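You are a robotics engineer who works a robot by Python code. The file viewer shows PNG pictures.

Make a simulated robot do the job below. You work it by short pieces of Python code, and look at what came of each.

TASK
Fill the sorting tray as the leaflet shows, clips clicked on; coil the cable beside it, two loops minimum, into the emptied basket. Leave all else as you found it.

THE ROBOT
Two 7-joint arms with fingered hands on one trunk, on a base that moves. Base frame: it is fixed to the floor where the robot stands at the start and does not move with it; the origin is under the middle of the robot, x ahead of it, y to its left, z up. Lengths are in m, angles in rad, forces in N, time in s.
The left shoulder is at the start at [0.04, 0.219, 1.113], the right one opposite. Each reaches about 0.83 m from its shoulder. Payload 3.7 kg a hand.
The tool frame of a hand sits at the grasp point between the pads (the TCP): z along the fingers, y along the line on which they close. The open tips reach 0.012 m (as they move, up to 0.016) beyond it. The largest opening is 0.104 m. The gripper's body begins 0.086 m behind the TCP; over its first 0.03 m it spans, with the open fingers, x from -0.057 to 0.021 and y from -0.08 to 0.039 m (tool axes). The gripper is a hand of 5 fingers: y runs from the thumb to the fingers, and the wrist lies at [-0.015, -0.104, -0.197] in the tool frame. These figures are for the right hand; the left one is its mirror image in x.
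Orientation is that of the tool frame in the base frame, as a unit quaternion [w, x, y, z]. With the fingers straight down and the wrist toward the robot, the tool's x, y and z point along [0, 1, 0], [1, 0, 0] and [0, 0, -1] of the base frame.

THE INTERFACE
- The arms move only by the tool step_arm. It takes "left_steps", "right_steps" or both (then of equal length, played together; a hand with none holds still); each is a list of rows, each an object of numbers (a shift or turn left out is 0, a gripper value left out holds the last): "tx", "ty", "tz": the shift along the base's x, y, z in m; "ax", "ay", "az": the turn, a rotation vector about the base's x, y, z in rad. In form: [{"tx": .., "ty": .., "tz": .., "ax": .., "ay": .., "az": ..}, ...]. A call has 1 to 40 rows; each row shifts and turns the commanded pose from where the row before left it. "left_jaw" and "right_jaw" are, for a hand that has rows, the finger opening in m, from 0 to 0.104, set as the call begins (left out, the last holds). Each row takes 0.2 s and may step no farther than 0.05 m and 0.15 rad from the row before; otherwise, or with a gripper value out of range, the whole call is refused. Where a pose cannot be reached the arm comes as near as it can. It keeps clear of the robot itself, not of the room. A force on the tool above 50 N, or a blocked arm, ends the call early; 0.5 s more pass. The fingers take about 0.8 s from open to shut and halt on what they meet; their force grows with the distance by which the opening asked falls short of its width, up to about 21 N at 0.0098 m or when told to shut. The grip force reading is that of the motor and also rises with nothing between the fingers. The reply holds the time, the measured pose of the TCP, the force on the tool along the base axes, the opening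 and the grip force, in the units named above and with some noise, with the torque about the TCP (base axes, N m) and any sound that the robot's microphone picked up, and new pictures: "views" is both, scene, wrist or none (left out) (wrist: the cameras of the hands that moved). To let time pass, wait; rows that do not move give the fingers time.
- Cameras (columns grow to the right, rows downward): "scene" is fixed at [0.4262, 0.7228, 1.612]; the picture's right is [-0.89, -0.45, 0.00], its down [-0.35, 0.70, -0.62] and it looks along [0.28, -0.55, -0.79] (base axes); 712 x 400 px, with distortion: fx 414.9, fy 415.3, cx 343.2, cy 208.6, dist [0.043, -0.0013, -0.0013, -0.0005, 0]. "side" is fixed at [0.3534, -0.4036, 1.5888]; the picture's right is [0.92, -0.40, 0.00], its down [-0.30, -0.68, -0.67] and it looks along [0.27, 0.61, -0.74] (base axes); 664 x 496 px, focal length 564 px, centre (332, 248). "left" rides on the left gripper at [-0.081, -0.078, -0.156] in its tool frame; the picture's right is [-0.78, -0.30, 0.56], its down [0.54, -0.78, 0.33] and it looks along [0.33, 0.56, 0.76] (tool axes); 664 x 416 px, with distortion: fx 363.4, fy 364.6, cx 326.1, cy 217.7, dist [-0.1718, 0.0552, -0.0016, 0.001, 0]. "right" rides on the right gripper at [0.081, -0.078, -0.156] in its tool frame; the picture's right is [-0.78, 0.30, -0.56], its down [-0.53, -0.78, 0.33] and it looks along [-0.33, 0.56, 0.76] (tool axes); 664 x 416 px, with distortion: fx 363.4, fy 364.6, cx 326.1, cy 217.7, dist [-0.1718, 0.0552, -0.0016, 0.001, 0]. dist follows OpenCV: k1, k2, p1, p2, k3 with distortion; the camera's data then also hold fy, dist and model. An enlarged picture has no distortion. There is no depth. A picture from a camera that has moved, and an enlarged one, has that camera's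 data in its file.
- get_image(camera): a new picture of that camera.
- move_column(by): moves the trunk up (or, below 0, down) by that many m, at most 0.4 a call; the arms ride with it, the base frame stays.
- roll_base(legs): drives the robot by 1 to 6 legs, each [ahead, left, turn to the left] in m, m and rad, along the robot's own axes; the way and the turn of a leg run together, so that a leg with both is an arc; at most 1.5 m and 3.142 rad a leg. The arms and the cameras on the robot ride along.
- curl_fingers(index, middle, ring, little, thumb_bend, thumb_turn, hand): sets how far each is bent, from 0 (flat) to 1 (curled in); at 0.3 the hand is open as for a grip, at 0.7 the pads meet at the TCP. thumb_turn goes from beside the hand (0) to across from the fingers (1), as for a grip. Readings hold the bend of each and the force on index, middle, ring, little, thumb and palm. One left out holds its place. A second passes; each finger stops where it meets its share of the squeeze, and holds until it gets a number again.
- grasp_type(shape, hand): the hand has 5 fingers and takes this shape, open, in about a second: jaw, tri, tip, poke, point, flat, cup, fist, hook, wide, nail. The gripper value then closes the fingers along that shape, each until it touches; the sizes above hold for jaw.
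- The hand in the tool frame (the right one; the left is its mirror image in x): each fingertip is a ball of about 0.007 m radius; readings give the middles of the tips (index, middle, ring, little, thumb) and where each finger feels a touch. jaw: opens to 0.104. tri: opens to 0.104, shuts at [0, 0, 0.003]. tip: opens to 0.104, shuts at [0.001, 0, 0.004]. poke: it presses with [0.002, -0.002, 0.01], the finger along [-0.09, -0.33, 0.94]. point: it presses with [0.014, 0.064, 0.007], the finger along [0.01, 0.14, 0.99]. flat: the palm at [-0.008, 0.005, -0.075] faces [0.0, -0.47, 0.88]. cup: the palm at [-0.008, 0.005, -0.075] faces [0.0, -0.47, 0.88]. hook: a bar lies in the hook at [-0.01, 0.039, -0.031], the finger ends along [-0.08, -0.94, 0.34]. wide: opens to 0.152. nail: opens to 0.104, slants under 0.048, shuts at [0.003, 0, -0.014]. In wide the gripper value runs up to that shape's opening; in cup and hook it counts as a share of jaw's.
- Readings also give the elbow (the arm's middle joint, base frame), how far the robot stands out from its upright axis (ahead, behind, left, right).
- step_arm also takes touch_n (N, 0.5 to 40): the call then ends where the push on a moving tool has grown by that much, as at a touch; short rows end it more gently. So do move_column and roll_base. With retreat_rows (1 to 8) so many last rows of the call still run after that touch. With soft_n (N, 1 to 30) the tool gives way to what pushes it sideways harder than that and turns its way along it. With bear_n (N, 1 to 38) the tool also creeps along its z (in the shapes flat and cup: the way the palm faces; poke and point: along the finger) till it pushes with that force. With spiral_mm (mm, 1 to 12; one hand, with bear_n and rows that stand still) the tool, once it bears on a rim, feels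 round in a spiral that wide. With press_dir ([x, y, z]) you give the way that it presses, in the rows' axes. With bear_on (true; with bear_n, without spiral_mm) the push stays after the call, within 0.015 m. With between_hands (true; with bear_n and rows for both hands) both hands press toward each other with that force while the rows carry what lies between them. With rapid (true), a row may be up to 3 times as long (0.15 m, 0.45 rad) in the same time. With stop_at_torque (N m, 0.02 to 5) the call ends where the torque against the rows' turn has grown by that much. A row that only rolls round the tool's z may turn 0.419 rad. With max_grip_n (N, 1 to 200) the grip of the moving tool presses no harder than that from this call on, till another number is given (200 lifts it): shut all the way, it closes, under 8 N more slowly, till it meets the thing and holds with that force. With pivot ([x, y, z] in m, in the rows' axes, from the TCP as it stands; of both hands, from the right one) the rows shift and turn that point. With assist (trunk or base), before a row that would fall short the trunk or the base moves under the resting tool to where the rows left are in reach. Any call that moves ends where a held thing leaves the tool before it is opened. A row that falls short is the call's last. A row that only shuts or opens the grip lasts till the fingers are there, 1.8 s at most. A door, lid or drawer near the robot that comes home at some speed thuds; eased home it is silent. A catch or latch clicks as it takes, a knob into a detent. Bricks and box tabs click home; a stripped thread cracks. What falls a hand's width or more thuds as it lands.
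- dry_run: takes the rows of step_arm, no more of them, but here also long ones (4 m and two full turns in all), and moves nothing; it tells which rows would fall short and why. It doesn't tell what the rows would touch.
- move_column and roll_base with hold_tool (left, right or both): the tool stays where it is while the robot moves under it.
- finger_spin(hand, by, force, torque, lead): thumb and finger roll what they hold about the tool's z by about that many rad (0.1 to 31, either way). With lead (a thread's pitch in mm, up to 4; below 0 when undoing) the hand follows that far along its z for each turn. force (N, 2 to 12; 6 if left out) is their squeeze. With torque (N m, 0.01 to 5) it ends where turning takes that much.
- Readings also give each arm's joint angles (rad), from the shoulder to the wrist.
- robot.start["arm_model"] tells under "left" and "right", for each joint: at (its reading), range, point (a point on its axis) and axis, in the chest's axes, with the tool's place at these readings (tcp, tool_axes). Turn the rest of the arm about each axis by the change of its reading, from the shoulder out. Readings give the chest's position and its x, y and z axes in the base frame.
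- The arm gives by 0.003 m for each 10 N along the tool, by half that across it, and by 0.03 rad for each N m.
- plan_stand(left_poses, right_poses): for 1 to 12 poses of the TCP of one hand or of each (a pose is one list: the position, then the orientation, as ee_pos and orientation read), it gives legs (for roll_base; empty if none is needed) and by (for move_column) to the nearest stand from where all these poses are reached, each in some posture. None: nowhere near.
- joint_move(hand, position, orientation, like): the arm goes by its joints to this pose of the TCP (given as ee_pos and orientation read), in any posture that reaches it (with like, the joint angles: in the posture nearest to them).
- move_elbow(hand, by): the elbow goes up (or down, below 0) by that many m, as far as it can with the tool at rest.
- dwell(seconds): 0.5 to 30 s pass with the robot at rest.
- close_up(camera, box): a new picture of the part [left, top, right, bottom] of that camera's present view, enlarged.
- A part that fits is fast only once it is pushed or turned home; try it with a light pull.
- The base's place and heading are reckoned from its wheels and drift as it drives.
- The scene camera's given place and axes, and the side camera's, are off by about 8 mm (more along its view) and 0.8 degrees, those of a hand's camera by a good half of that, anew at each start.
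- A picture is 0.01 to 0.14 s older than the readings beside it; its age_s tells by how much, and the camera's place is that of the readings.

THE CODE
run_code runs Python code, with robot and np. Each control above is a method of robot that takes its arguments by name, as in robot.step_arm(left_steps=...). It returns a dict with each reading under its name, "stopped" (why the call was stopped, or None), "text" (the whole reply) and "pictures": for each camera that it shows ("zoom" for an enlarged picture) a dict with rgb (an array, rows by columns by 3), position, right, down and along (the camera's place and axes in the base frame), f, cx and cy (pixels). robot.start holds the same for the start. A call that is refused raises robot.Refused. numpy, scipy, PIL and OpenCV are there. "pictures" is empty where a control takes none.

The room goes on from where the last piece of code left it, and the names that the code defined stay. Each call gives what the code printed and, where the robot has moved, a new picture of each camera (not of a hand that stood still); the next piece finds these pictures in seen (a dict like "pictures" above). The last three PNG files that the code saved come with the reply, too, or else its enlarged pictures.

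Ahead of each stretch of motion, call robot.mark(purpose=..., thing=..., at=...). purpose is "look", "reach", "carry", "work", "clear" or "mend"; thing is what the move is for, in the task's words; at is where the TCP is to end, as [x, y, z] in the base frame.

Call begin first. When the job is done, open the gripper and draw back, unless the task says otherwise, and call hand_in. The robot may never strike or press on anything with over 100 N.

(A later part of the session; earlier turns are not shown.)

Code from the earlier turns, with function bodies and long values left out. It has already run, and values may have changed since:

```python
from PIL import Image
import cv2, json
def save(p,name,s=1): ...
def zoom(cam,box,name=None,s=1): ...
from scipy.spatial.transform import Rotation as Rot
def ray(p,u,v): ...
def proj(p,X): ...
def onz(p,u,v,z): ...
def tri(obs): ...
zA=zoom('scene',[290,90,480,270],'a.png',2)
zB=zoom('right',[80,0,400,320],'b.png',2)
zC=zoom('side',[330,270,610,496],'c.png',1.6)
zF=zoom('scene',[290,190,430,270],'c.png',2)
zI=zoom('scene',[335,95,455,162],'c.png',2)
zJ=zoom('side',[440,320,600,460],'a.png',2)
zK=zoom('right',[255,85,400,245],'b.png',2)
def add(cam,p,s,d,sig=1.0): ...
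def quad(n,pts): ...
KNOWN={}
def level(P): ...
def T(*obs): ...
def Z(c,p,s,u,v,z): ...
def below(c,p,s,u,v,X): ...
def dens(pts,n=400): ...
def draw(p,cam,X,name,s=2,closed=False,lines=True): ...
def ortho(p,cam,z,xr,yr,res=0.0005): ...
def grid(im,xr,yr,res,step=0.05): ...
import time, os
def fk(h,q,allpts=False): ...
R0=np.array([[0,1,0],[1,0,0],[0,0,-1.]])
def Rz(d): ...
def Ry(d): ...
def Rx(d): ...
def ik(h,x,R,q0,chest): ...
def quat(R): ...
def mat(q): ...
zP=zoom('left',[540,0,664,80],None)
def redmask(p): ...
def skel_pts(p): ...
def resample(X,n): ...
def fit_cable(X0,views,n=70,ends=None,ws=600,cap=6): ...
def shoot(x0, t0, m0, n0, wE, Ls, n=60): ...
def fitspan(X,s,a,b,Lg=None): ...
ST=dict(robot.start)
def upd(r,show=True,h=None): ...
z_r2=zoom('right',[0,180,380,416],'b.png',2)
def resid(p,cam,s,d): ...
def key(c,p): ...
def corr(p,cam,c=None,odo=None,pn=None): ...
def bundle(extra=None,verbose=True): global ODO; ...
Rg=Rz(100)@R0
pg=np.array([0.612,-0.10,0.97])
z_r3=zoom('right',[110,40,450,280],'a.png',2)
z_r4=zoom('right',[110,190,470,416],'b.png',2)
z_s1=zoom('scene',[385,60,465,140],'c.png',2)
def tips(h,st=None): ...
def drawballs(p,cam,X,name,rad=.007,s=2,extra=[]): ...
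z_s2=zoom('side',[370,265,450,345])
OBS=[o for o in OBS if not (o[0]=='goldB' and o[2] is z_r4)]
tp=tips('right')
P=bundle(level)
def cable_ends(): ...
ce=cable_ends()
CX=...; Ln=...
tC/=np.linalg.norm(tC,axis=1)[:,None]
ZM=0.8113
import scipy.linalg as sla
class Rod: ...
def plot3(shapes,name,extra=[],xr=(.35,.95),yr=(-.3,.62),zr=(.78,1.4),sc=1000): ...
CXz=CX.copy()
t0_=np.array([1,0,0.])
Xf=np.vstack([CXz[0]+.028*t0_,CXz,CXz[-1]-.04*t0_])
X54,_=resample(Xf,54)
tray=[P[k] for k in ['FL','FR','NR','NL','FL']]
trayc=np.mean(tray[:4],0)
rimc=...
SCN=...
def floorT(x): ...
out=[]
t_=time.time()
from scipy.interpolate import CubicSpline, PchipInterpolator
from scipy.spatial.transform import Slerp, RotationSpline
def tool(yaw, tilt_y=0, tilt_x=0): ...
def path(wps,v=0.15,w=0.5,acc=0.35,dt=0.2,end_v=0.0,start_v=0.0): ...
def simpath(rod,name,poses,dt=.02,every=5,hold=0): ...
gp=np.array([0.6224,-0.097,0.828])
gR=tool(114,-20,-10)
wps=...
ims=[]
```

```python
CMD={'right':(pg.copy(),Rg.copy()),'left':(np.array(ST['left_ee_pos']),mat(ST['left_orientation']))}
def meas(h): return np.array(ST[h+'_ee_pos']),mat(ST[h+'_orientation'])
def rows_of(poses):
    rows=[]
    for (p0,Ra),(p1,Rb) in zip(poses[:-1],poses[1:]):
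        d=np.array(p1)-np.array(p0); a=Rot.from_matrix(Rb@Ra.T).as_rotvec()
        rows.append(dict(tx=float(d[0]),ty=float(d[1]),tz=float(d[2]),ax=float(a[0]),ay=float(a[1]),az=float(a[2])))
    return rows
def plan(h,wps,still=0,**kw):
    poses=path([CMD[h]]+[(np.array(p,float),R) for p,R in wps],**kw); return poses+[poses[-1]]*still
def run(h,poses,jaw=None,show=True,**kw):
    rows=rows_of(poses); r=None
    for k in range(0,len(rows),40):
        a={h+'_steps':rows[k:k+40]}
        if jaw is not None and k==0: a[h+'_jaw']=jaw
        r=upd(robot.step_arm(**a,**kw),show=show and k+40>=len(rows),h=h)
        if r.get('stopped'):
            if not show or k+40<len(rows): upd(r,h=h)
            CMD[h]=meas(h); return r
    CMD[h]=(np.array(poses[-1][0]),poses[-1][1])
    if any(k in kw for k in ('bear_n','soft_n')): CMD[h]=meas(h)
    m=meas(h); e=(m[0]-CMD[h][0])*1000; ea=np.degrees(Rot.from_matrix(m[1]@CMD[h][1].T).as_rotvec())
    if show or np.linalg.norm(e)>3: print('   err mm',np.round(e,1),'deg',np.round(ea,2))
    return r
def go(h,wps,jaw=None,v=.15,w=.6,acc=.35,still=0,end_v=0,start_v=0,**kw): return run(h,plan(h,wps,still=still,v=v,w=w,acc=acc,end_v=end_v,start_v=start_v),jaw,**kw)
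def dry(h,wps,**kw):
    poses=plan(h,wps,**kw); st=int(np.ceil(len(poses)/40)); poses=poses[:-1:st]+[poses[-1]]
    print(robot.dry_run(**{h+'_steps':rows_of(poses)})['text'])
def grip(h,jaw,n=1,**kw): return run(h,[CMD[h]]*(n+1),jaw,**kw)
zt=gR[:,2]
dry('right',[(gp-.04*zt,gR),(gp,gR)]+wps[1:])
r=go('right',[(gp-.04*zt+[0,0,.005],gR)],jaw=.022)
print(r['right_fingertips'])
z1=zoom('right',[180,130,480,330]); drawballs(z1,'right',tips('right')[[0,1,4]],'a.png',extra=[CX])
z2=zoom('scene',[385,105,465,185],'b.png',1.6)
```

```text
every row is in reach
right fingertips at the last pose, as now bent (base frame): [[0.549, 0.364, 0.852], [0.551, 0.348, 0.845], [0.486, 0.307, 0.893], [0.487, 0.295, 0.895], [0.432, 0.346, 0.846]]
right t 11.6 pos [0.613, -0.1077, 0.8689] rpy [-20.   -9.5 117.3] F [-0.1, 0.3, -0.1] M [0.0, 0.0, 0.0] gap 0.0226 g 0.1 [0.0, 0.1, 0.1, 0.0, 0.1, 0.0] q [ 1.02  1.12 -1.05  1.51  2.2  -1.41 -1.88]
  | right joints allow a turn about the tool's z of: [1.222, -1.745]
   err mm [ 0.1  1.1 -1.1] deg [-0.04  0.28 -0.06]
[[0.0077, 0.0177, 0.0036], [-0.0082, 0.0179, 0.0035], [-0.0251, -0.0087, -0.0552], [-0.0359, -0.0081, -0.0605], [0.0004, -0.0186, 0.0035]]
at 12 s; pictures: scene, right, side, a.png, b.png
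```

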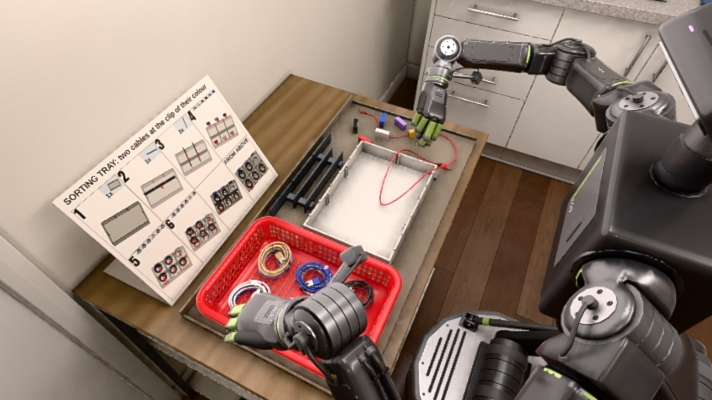

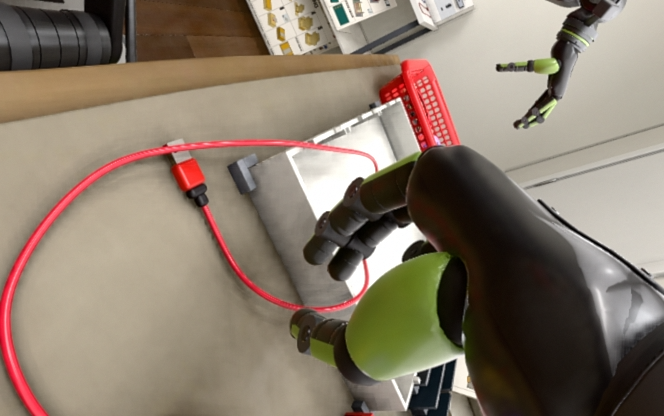

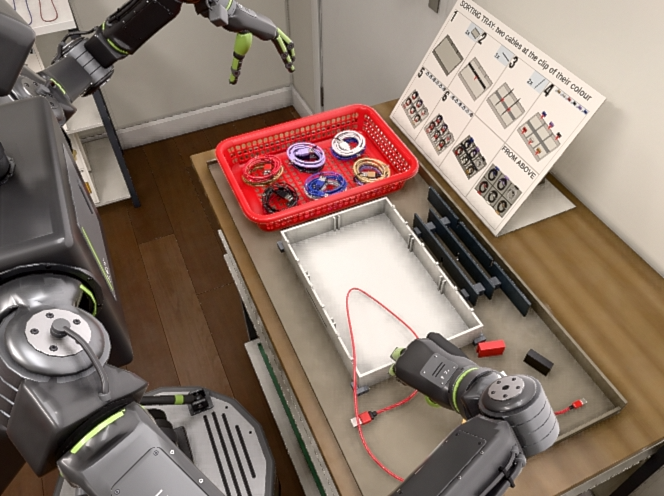

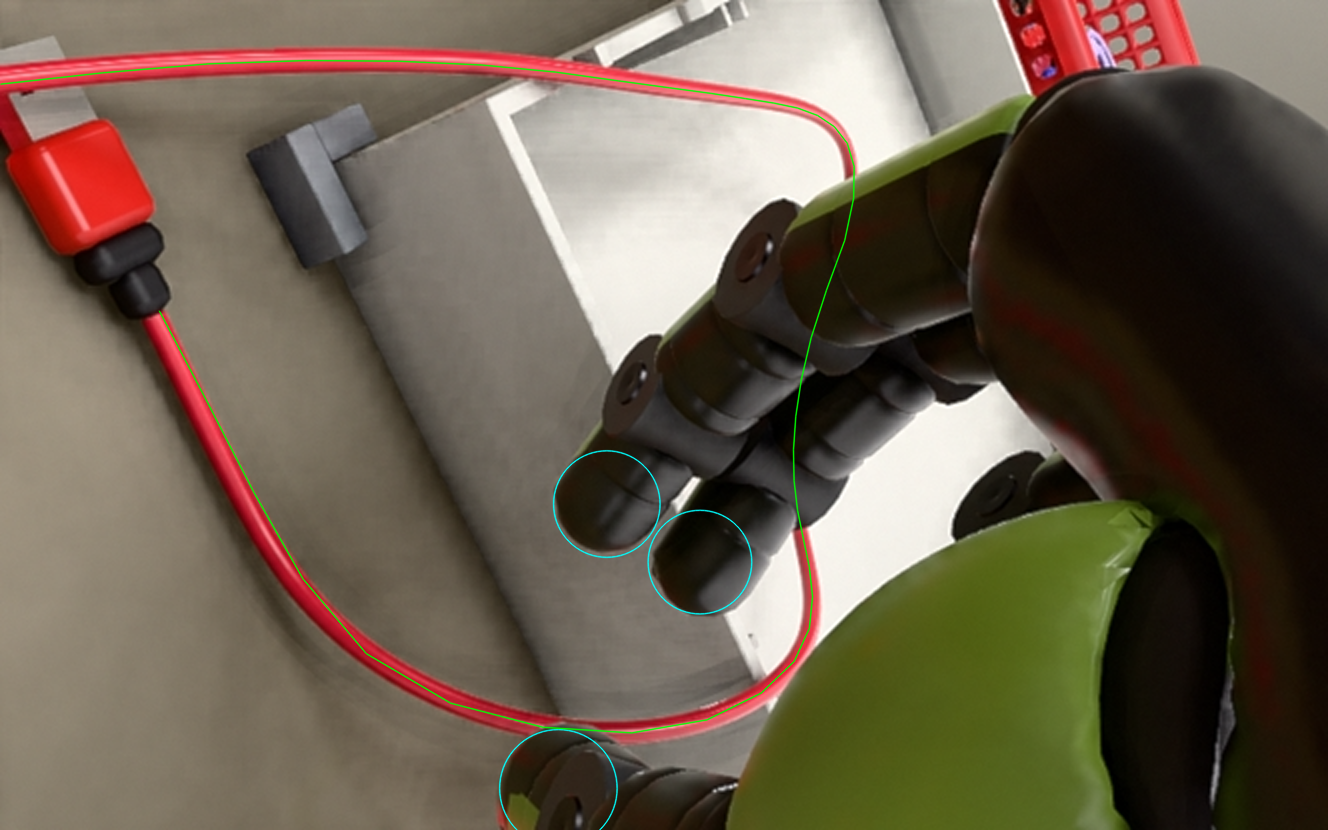

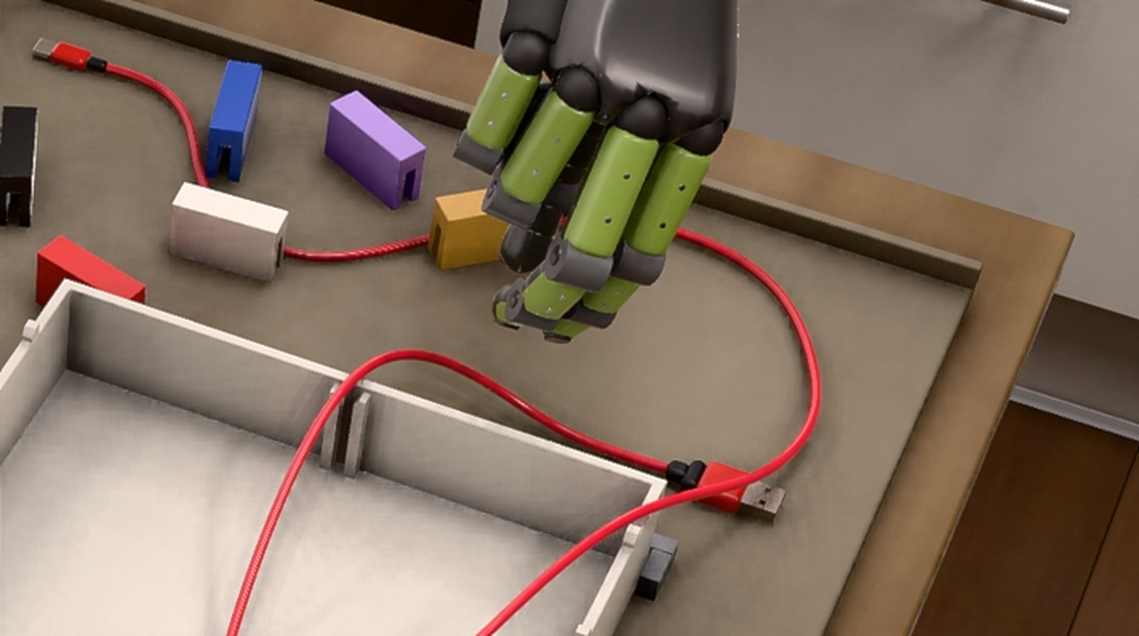

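```python
r=go('right',[(gp+[0,-.0005,.001],gR)],v=.06)
if not r['stopped']:
    r=grip('right',0.0,max_grip_n=12)
    print(r['right_fingertips'])
z1=zoom('right',[200,180,440,380]); drawballs(z1,'right',tips('right')[[0,1,4]],'a.png',extra=[CX])
```

```text
right t 13.1 pos [0.6222, -0.0978, 0.8297] rpy [-20.1  -9.3 117.3] F [-0.3, -0.3, 0.3] M [-0.04, 0.0, 0.03] gap 0.0226 g 0.2 [0.0, 0.0, 0.0, 0.1, 0.0, 0.0] q [ 0.96  1.06 -1.06  1.46  2.16 -1.36 -1.94]
  | right joints allow a turn about the tool's z of: [1.222, -1.745]
   err mm [-0.2 -0.3  0.7] deg [-0.13  0.15 -0.1 ]
right t 14.6 pos [0.6222, -0.098, 0.83] rpy [-20.2  -9.4 117.4] F [-0.4, -0.3, 0.1] M [-0.02, 0.01, -0.01] gap 0.0002 g 10.2 [0.1, 0.0, 0.0, 0.0, 0.0, 0.0] q [ 0.97  1.06 -1.06  1.46  2.16 -1.36 -1.94]
  | right joints allow a turn about the tool's z of: [1.222, -1.745]
   err mm [-0.2 -0.5  1. ] deg [ 0.01  0.06 -0.09]
[[0.0092, 0.0032, 0.0037], [-0.0082, 0.0045, 0.006], [-0.0251, -0.0066, -0.0559], [-0.0359, -0.0081, -0.0605], [0.0, -0.0112, 0.0043]]
at 15 s; pictures: scene, right, side, a.png
```

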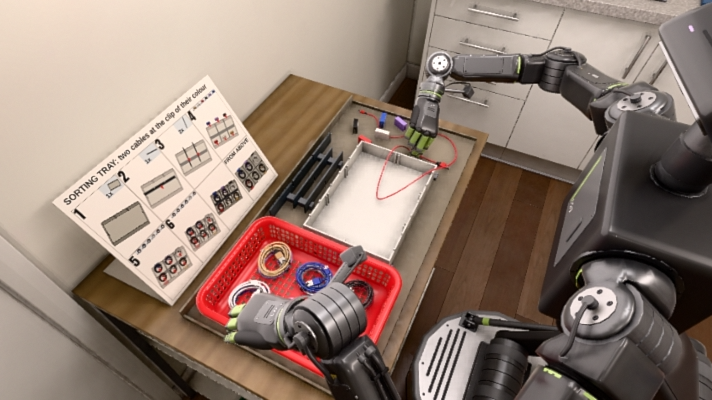

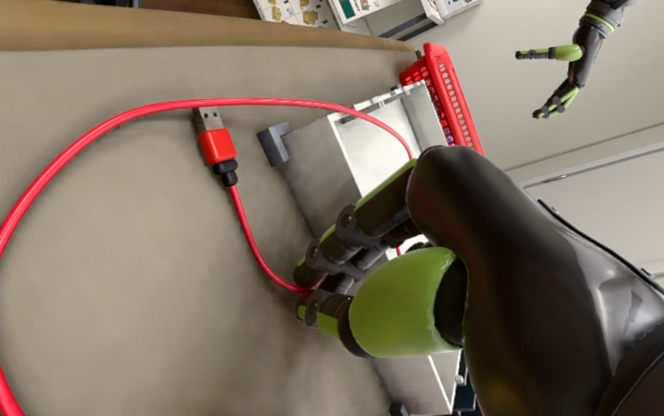

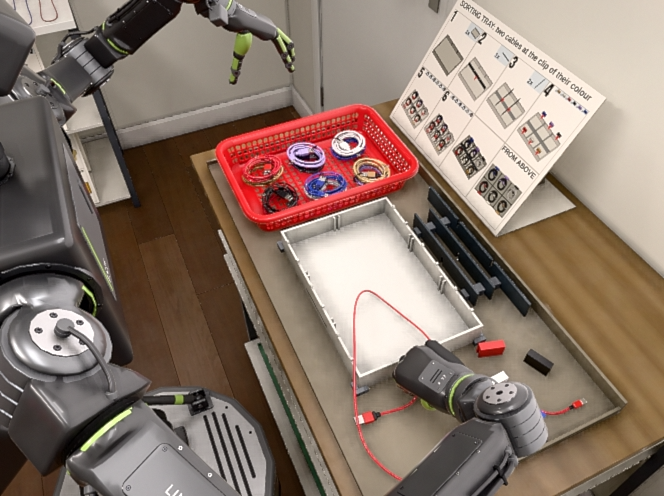

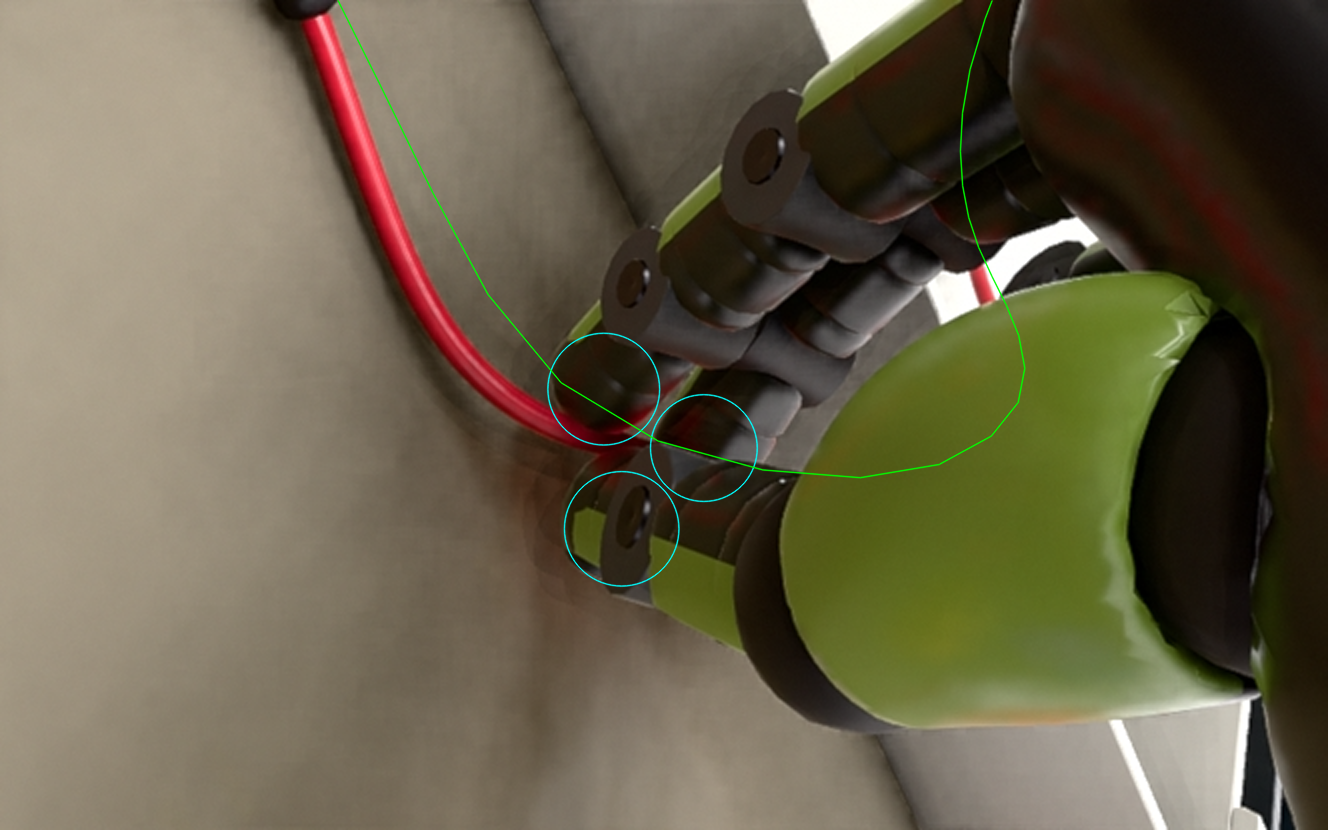

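```python
robot.mark(purpose='carry',thing='the cable, out of the sorting tray',at=[0.492,0.35,0.85])
r=go('right',[(gp+[.022,.005,.03],gR),([.645,0.0,.99],tool(100,-10,-5))],v=.13)
print(r['right_fingertips'])
z1=zoom('scene',[320,70,500,250],'a.png',1.6); z2=zoom('side',[300,230,600,496],'b.png',1.6)
```

```text
right t 17.4 pos [0.6448, 0.0002, 0.991] rpy [-10.1  -5.  101.1] F [-0.2, 0.2, 0.4] M [-0.01, 0.0, 0.03] gap 0.0002 g 11.9 [0.0, 0.0, 0.1, 0.0, 0.0, 0.0] q [ 1.41  0.89 -1.12  1.62  2.03 -1.38 -1.08]
  | right joints allow a turn about the tool's z of: [3.665, -2.094]
   err mm [-0.2  0.2  1. ] deg [ 0.11 -0.    0.18]
[[0.0105, 0.0045, 0.0039], [-0.0099, 0.0015, 0.0048], [-0.0246, -0.0057, -0.0646], [-0.0364, -0.0062, -0.0714], [0.0008, -0.0062, 0.0037]]
at 18 s; pictures: scene, right, side, a.png, b.png
```

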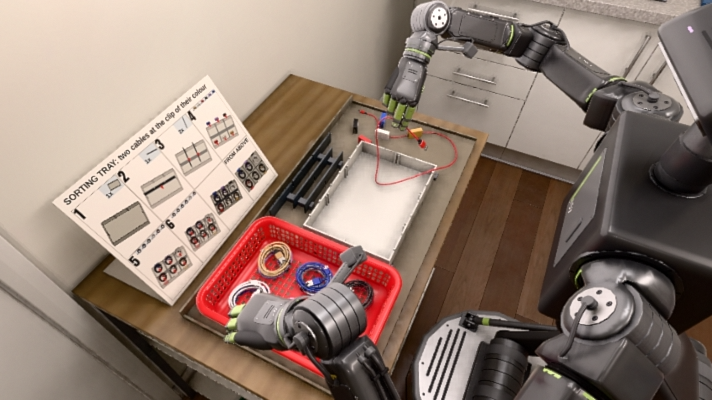

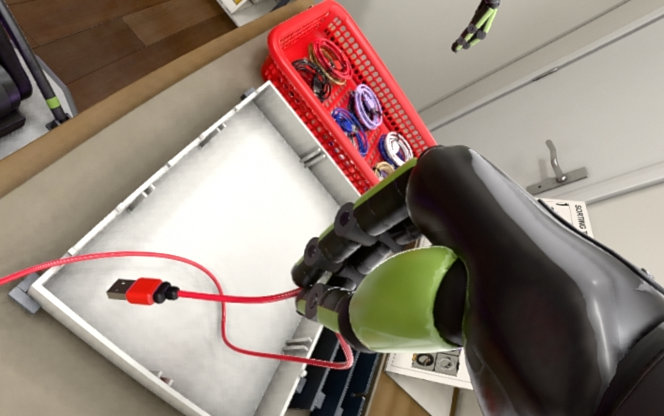

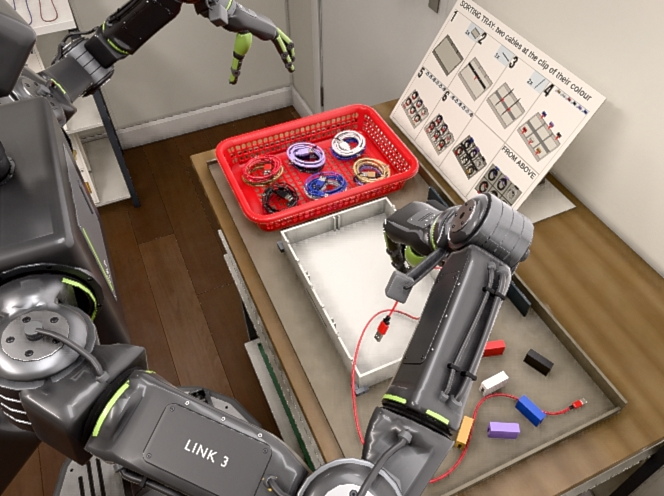

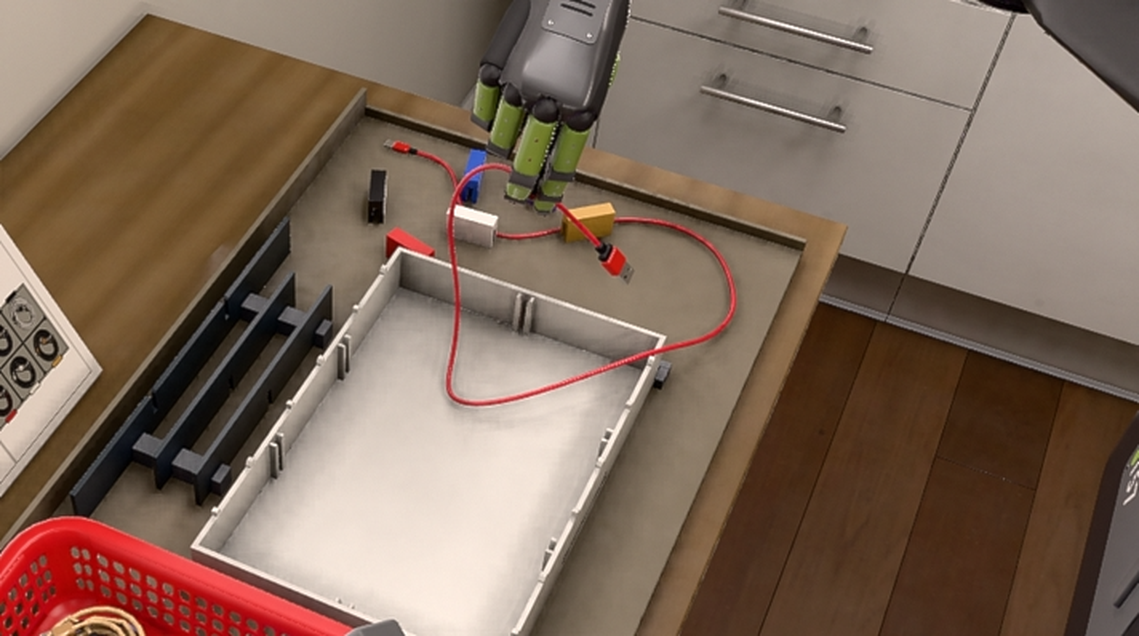

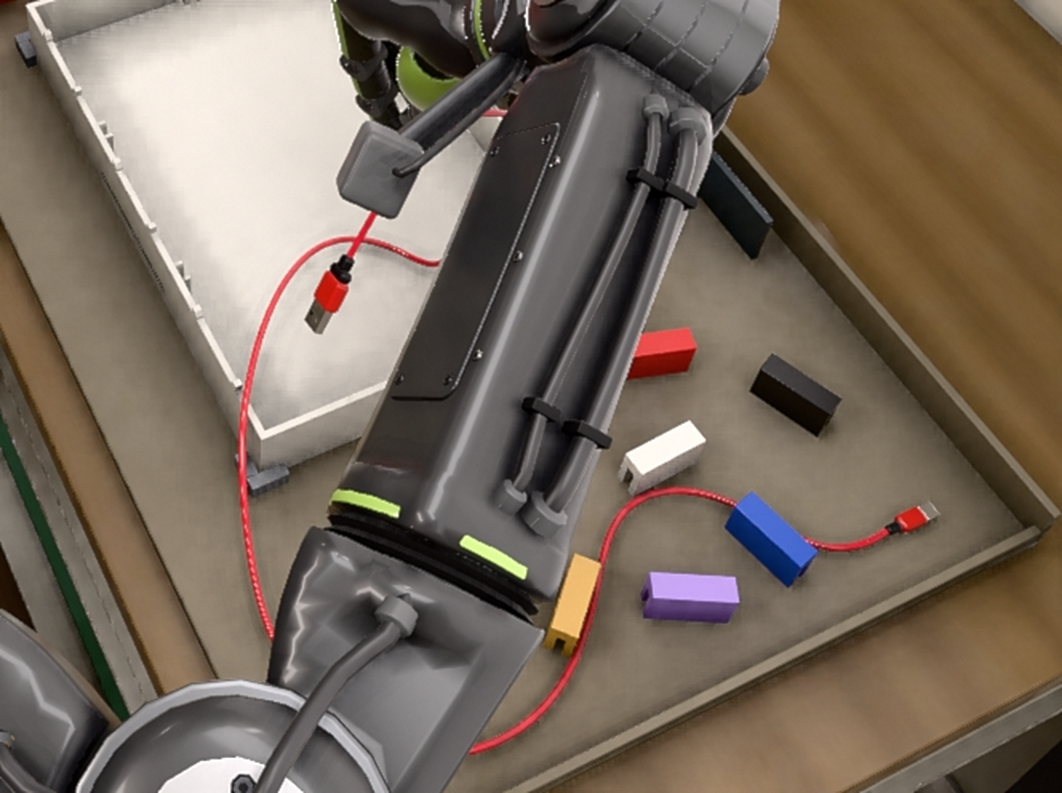

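```python
H1=dict(scene=z1,side=z2,right=zoom('right',[0,200,400,416],'a.png',2),st=dict(ST))
z3=zoom('right',[250,230,390,380],'b.png',1.6)
z4=zoom('scene',[370,95,430,140],'c.png',1.6)
```

```text
at 18 s; pictures: a.png, b.png, c.png
```

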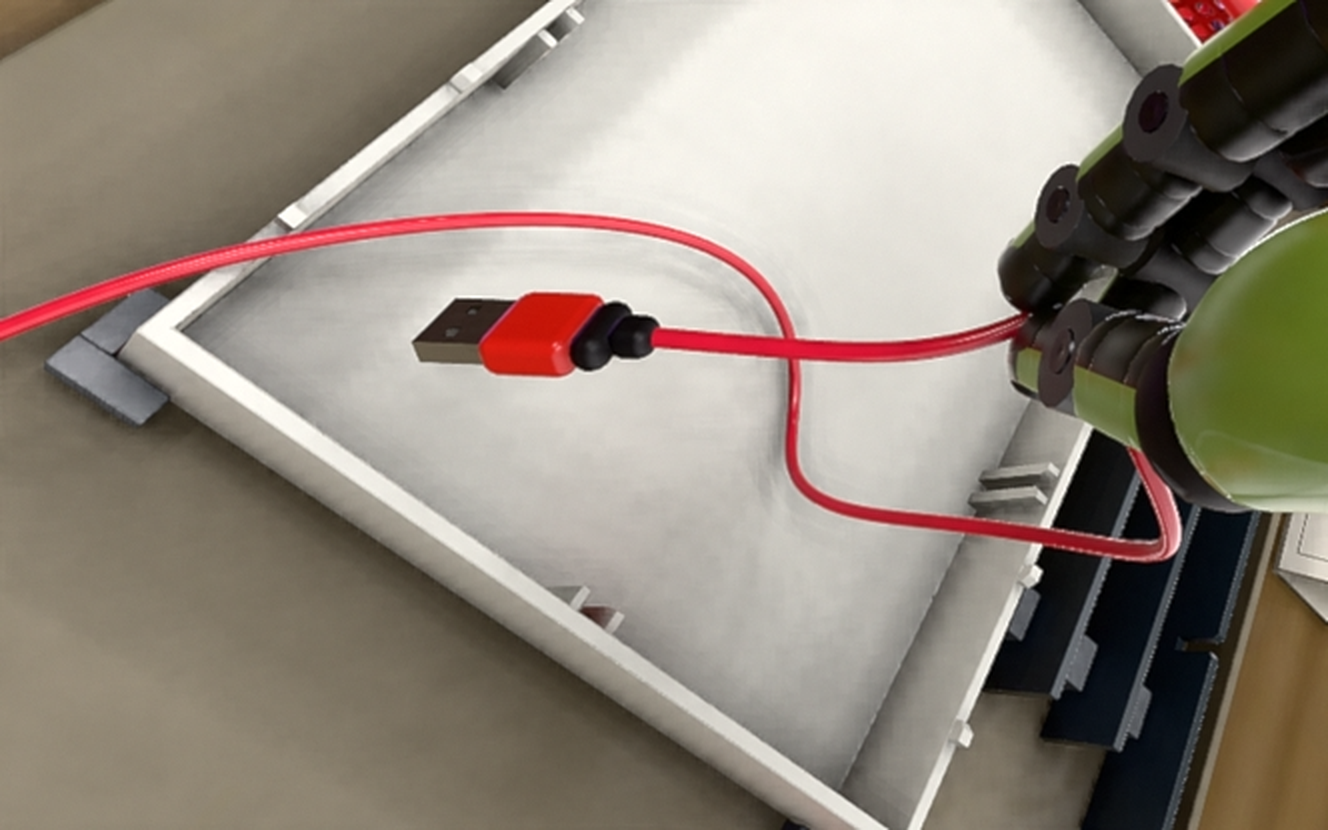

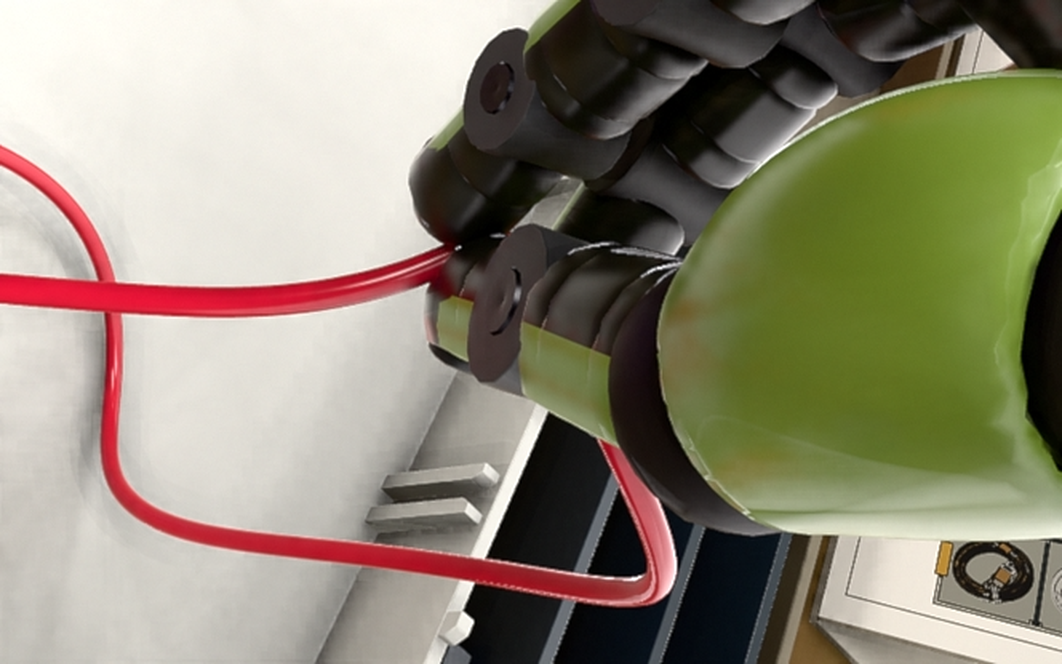

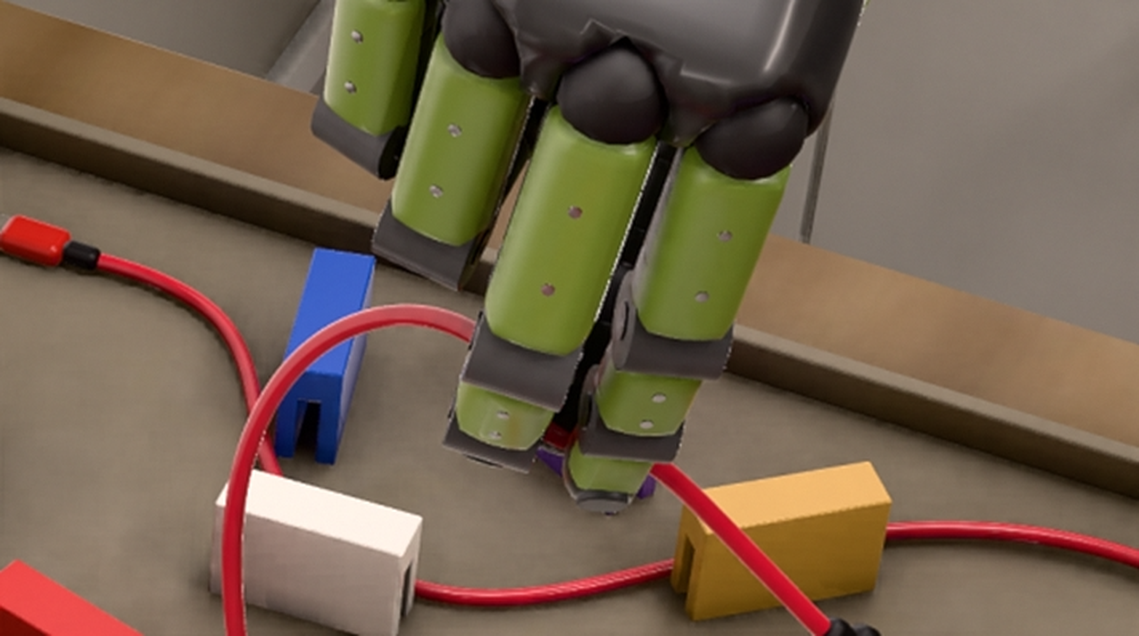

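```python
r=go('right',[([.60,.09,1.14],tool(70)),([.50,.15,1.19],tool(35))],v=.14)
print(r['right_fingertips'])
z1=zoom('scene',[320,40,560,260],'a.png',1.6); z2=zoom('side',[180,130,560,496],'b.png',1.6)
H2=dict(scene=z1,side=z2,right=robot.get_image(camera='right')['pictures']['right'],st=dict(ST))
```

```text
right t 21.4 pos [0.5014, 0.1517, 1.1905] rpy [ 0.1  0.1 35.2] F [-0.5, 0.6, -0.2] M [0.01, 0.01, 0.01] gap 0.0002 g 11.9 [0.0, 0.1, 0.0, 0.0, 0.0, 0.0] q [ 2.22  0.55 -1.27  1.96  1.83 -1.5   0.95]
  | right joints allow a turn about the tool's z of: [2.443, -2.443]
   err mm [1.4 1.7 0.5] deg [0.05 0.1  0.23]
[[0.0105, 0.0045, 0.0039], [-0.0098, 0.0021, 0.0058], [-0.0246, -0.0057, -0.0646], [-0.0364, -0.0062, -0.0714], [0.0008, -0.0062, 0.0037]]
at 22 s; pictures: scene, right, side, a.png, b.png
```

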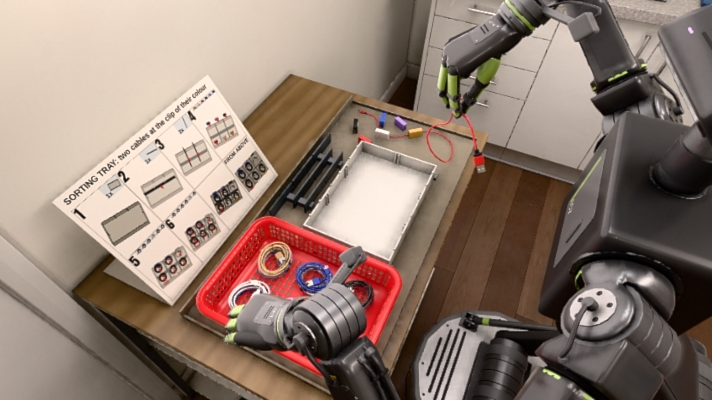

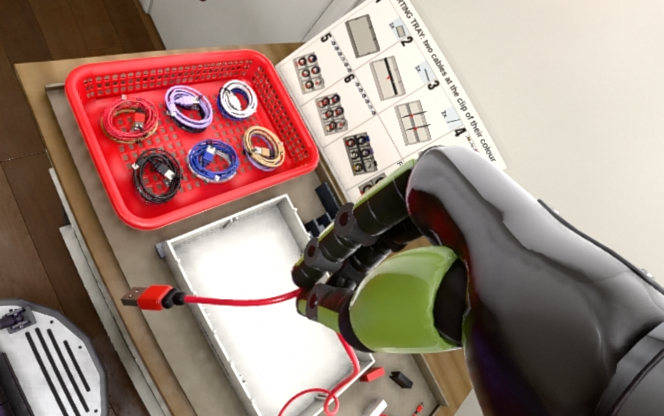

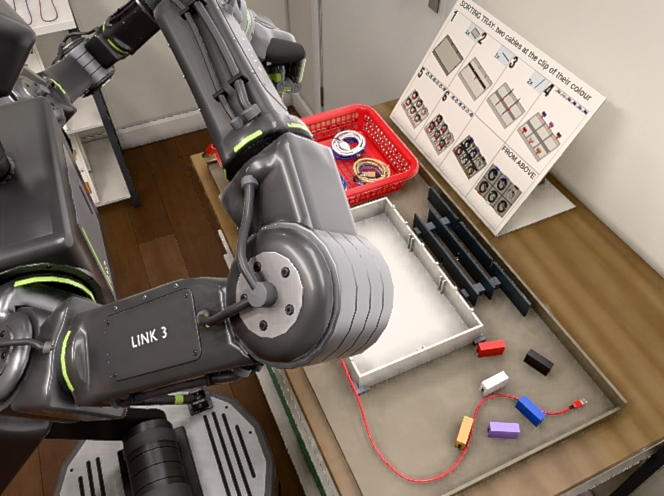

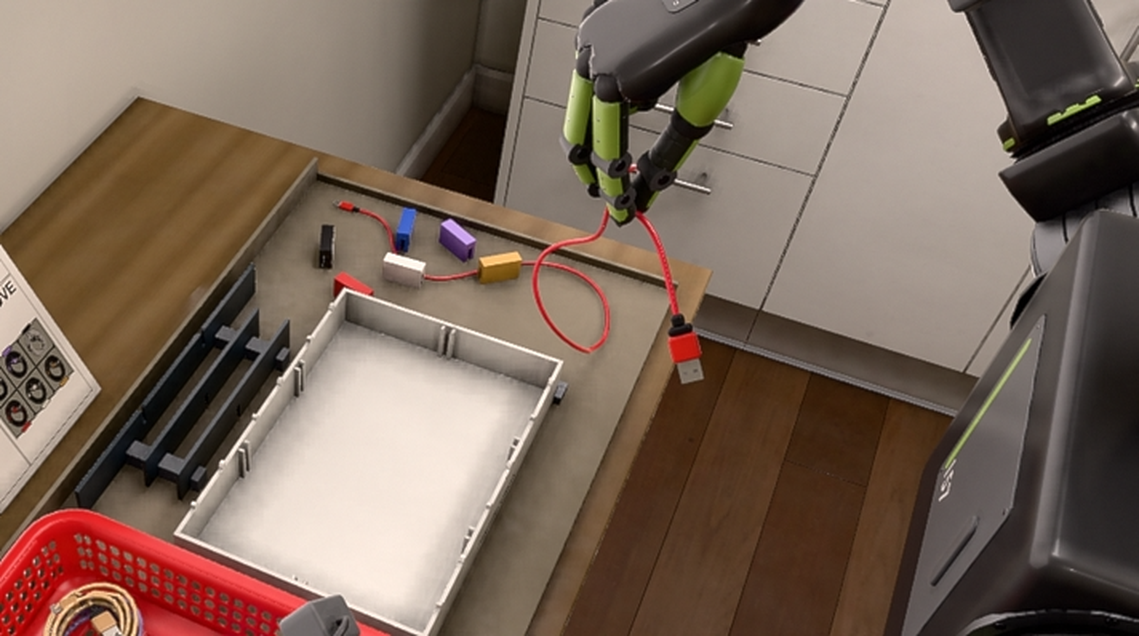

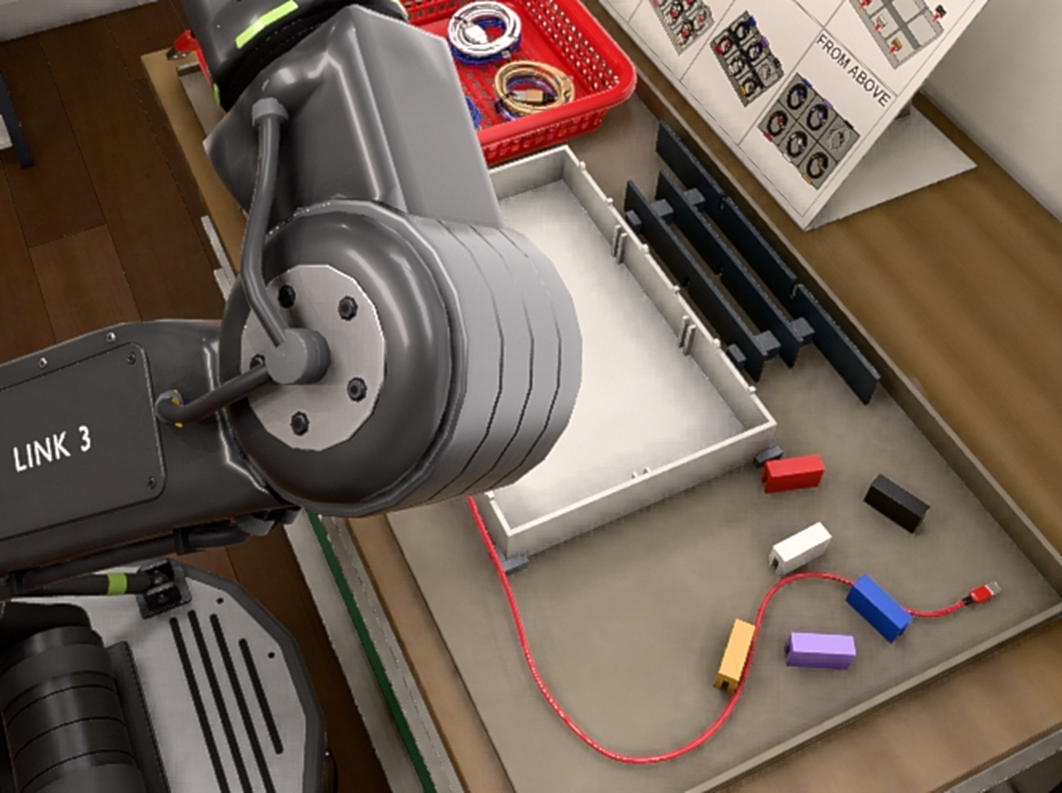

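```python
H2['rz']=zoom('right',[250,310,410,416],'a.png',2); H2['sz']=zoom('scene',[410,95,500,180],'b.png',2)
H2['rb']=zoom('right',[50,30,330,240],'c.png',2)
print(T(('scene',H2['scene'],1.6,680,316),('right',H2['right'],1,186,299)),T(('scene',H2['scene'],1.6,691,382),('right',H2['right'],1,125,298)))
```

```text
(array([0.4528, 0.1776, 1.1449]), [0.0008432872316633551, 0.000843287231663355]) (array([0.4319, 0.1939, 1.1144]), [0.001389149548769694, 0.001389149548769751])
at 22 s; pictures: a.png, b.png, c.png
```

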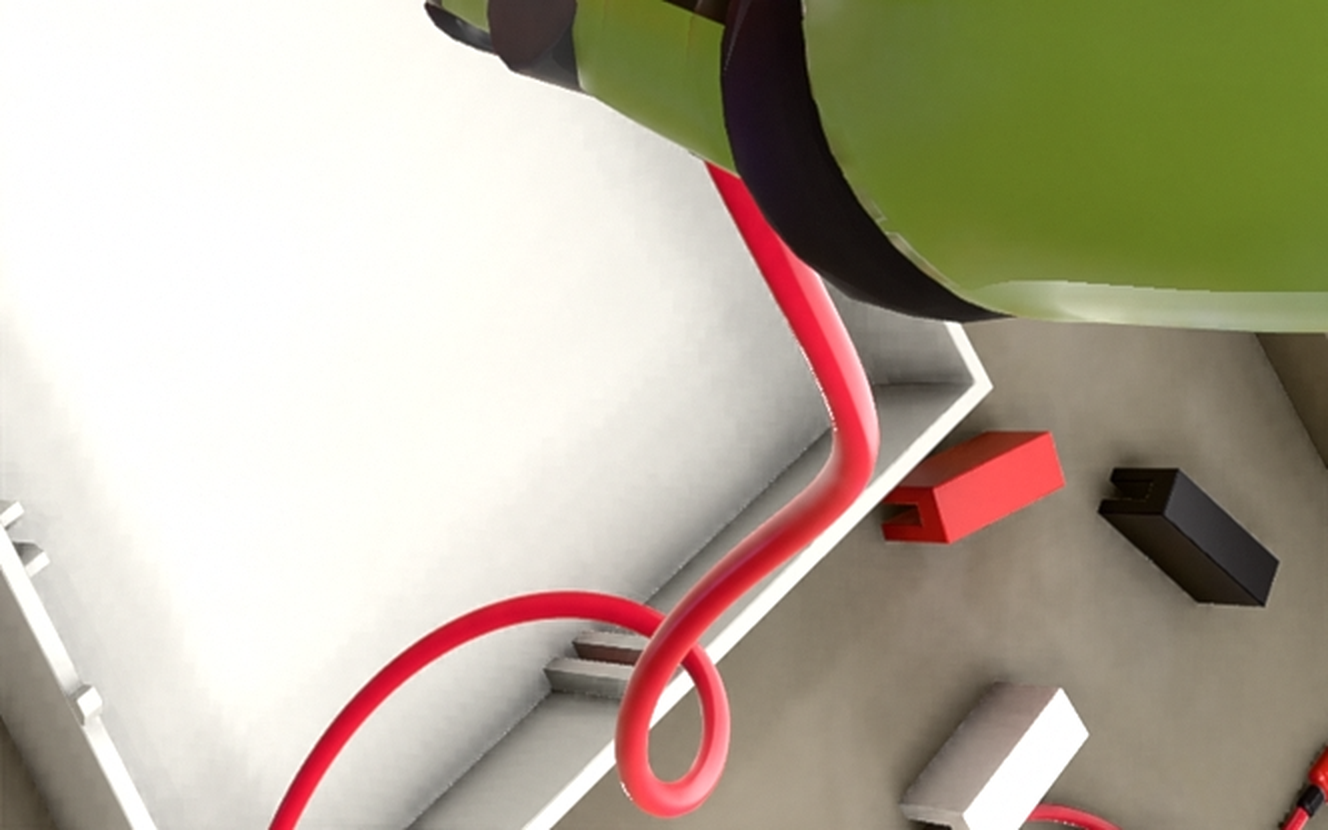

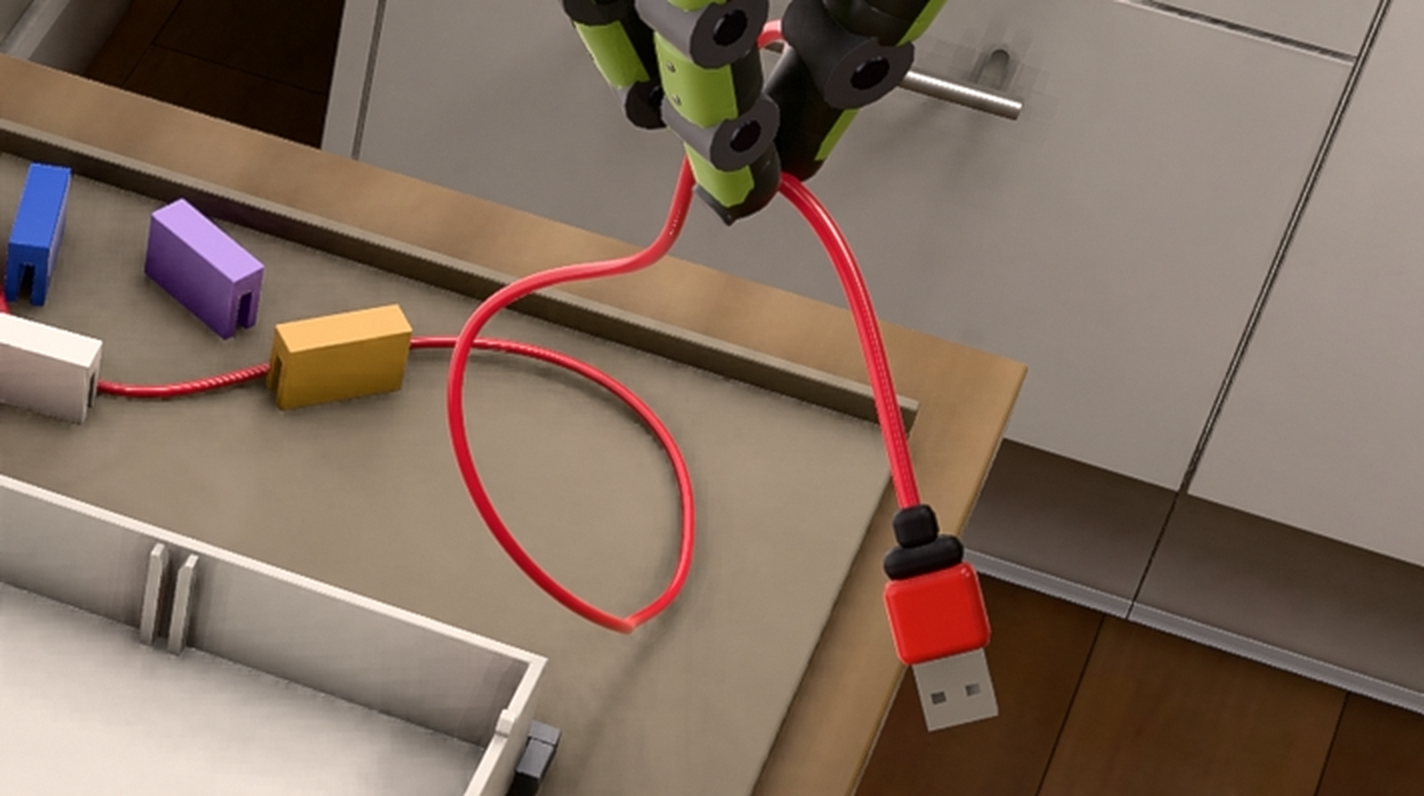

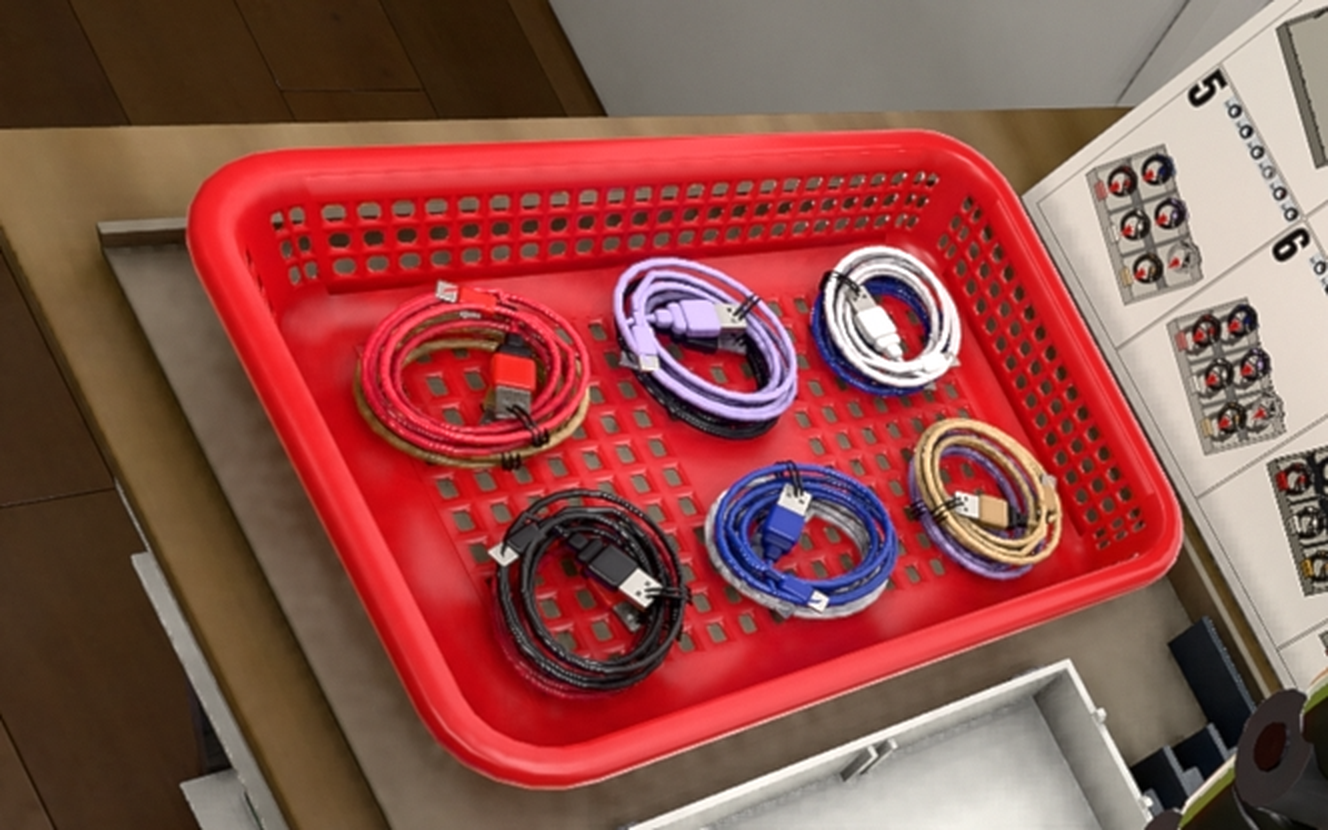

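```python
def dtw_tri(pa,ca,A,pb,cb,B,n=200):
    qa,qb=corr(pa,ca),corr(pb,cb); A=dens(A,n); B=dens(B,n)
    da=np.array([ray(qa,*a)[1] for a in A]); db=np.array([ray(qb,*b)[1] for b in B]); bl=qb['position']-qa['position']
    cr=np.cross(da[:,None],db[None]); D=np.abs(cr@bl)/np.linalg.norm(cr,axis=2)
    # all of A matched to a sub-stretch of B
    C=np.full((n,n),1e9); C[0]=D[0]; bk=np.zeros((n,n),int)
    for i in range(1,n):
        for j in range(n):
            lo=max(0,j-6); k=lo+np.argmin(C[i-1,lo:j+1]+1e-5*(np.arange(lo,j+1)-j+1)**2); C[i,j]=C[i-1,k]+D[i,j]; bk[i,j]=k
    j=C[-1].argmin(); js=[j]
    for i in range(n-1,0,-1): j=bk[i,j]; js.append(j)
    js=js[::-1]; R=[tri([(qa,*A[i]),(qb,*B[j])]) for i,j in enumerate(js)]
    return np.array([r[0] for r in R]),np.array([r[1][0] for r in R])
A=np.array([(850,420),(854,462),(825,510),(760,555),(700,605),(655,665),(633,730),(640,785),(672,802),(705,775),(715,720),(697,665),(650,622),(580,603),(510,610),(430,650),(360,715),(310,785),(287,828)])/2
B=np.array([(690,160),(680,205),(660,248),(620,266),(560,273),(510,292),(472,330),(455,390),(465,460),(495,525),(545,580),(600,617),(628,628),(660,605),(684,565),(690,510),(675,455),(640,405),(590,372),(530,351),(470,343)])/2
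X,e=dtw_tri(H2['rz'],'right',A[2:],H2['sz'],'scene',B)
for i in range(0,200,10): print(X[i],round(e[i]*1000,1))
Xh=np.vstack([X[::-10][:],[[.515,.11,1.19],[.501,.152,1.19]]]); Xh=np.vstack([CX[:24],Xh])
plot3([Xh],'a.png',SCN);
```

```text
[0.5241 0.0832 1.1336] 4.9
[0.5231 0.0809 1.1299] 2.7
[0.5219 0.0786 1.1263] 0.5
[0.5221 0.0745 1.1174] 0.2
[0.5228 0.0686 1.1057] 0.0
[0.5242 0.0613 1.094 ] 0.1
[0.5281 0.0507 1.0789] 0.3
[0.5364 0.0371 1.0623] 0.0
[0.5496 0.0284 1.0489] 0.1
[0.5559 0.0304 1.0456] 0.0
[0.5665 0.0286 1.0285] 0.0
[0.5676 0.0333 1.0228] 0.0
[0.5668 0.0367 1.0142] 0.2
[0.5641 0.0393 1.0067] 0.1
[0.5604 0.0402 0.9986] 0.2
[0.5564 0.0392 0.9895] 0.1
[0.5521 0.0368 0.9801] 0.3
[0.5483 0.0333 0.9721] 0.3
[0.5438 0.0291 0.9637] 0.1
[0.54   0.0239 0.9557] 0.0
at 22 s; pictures: a.png
```

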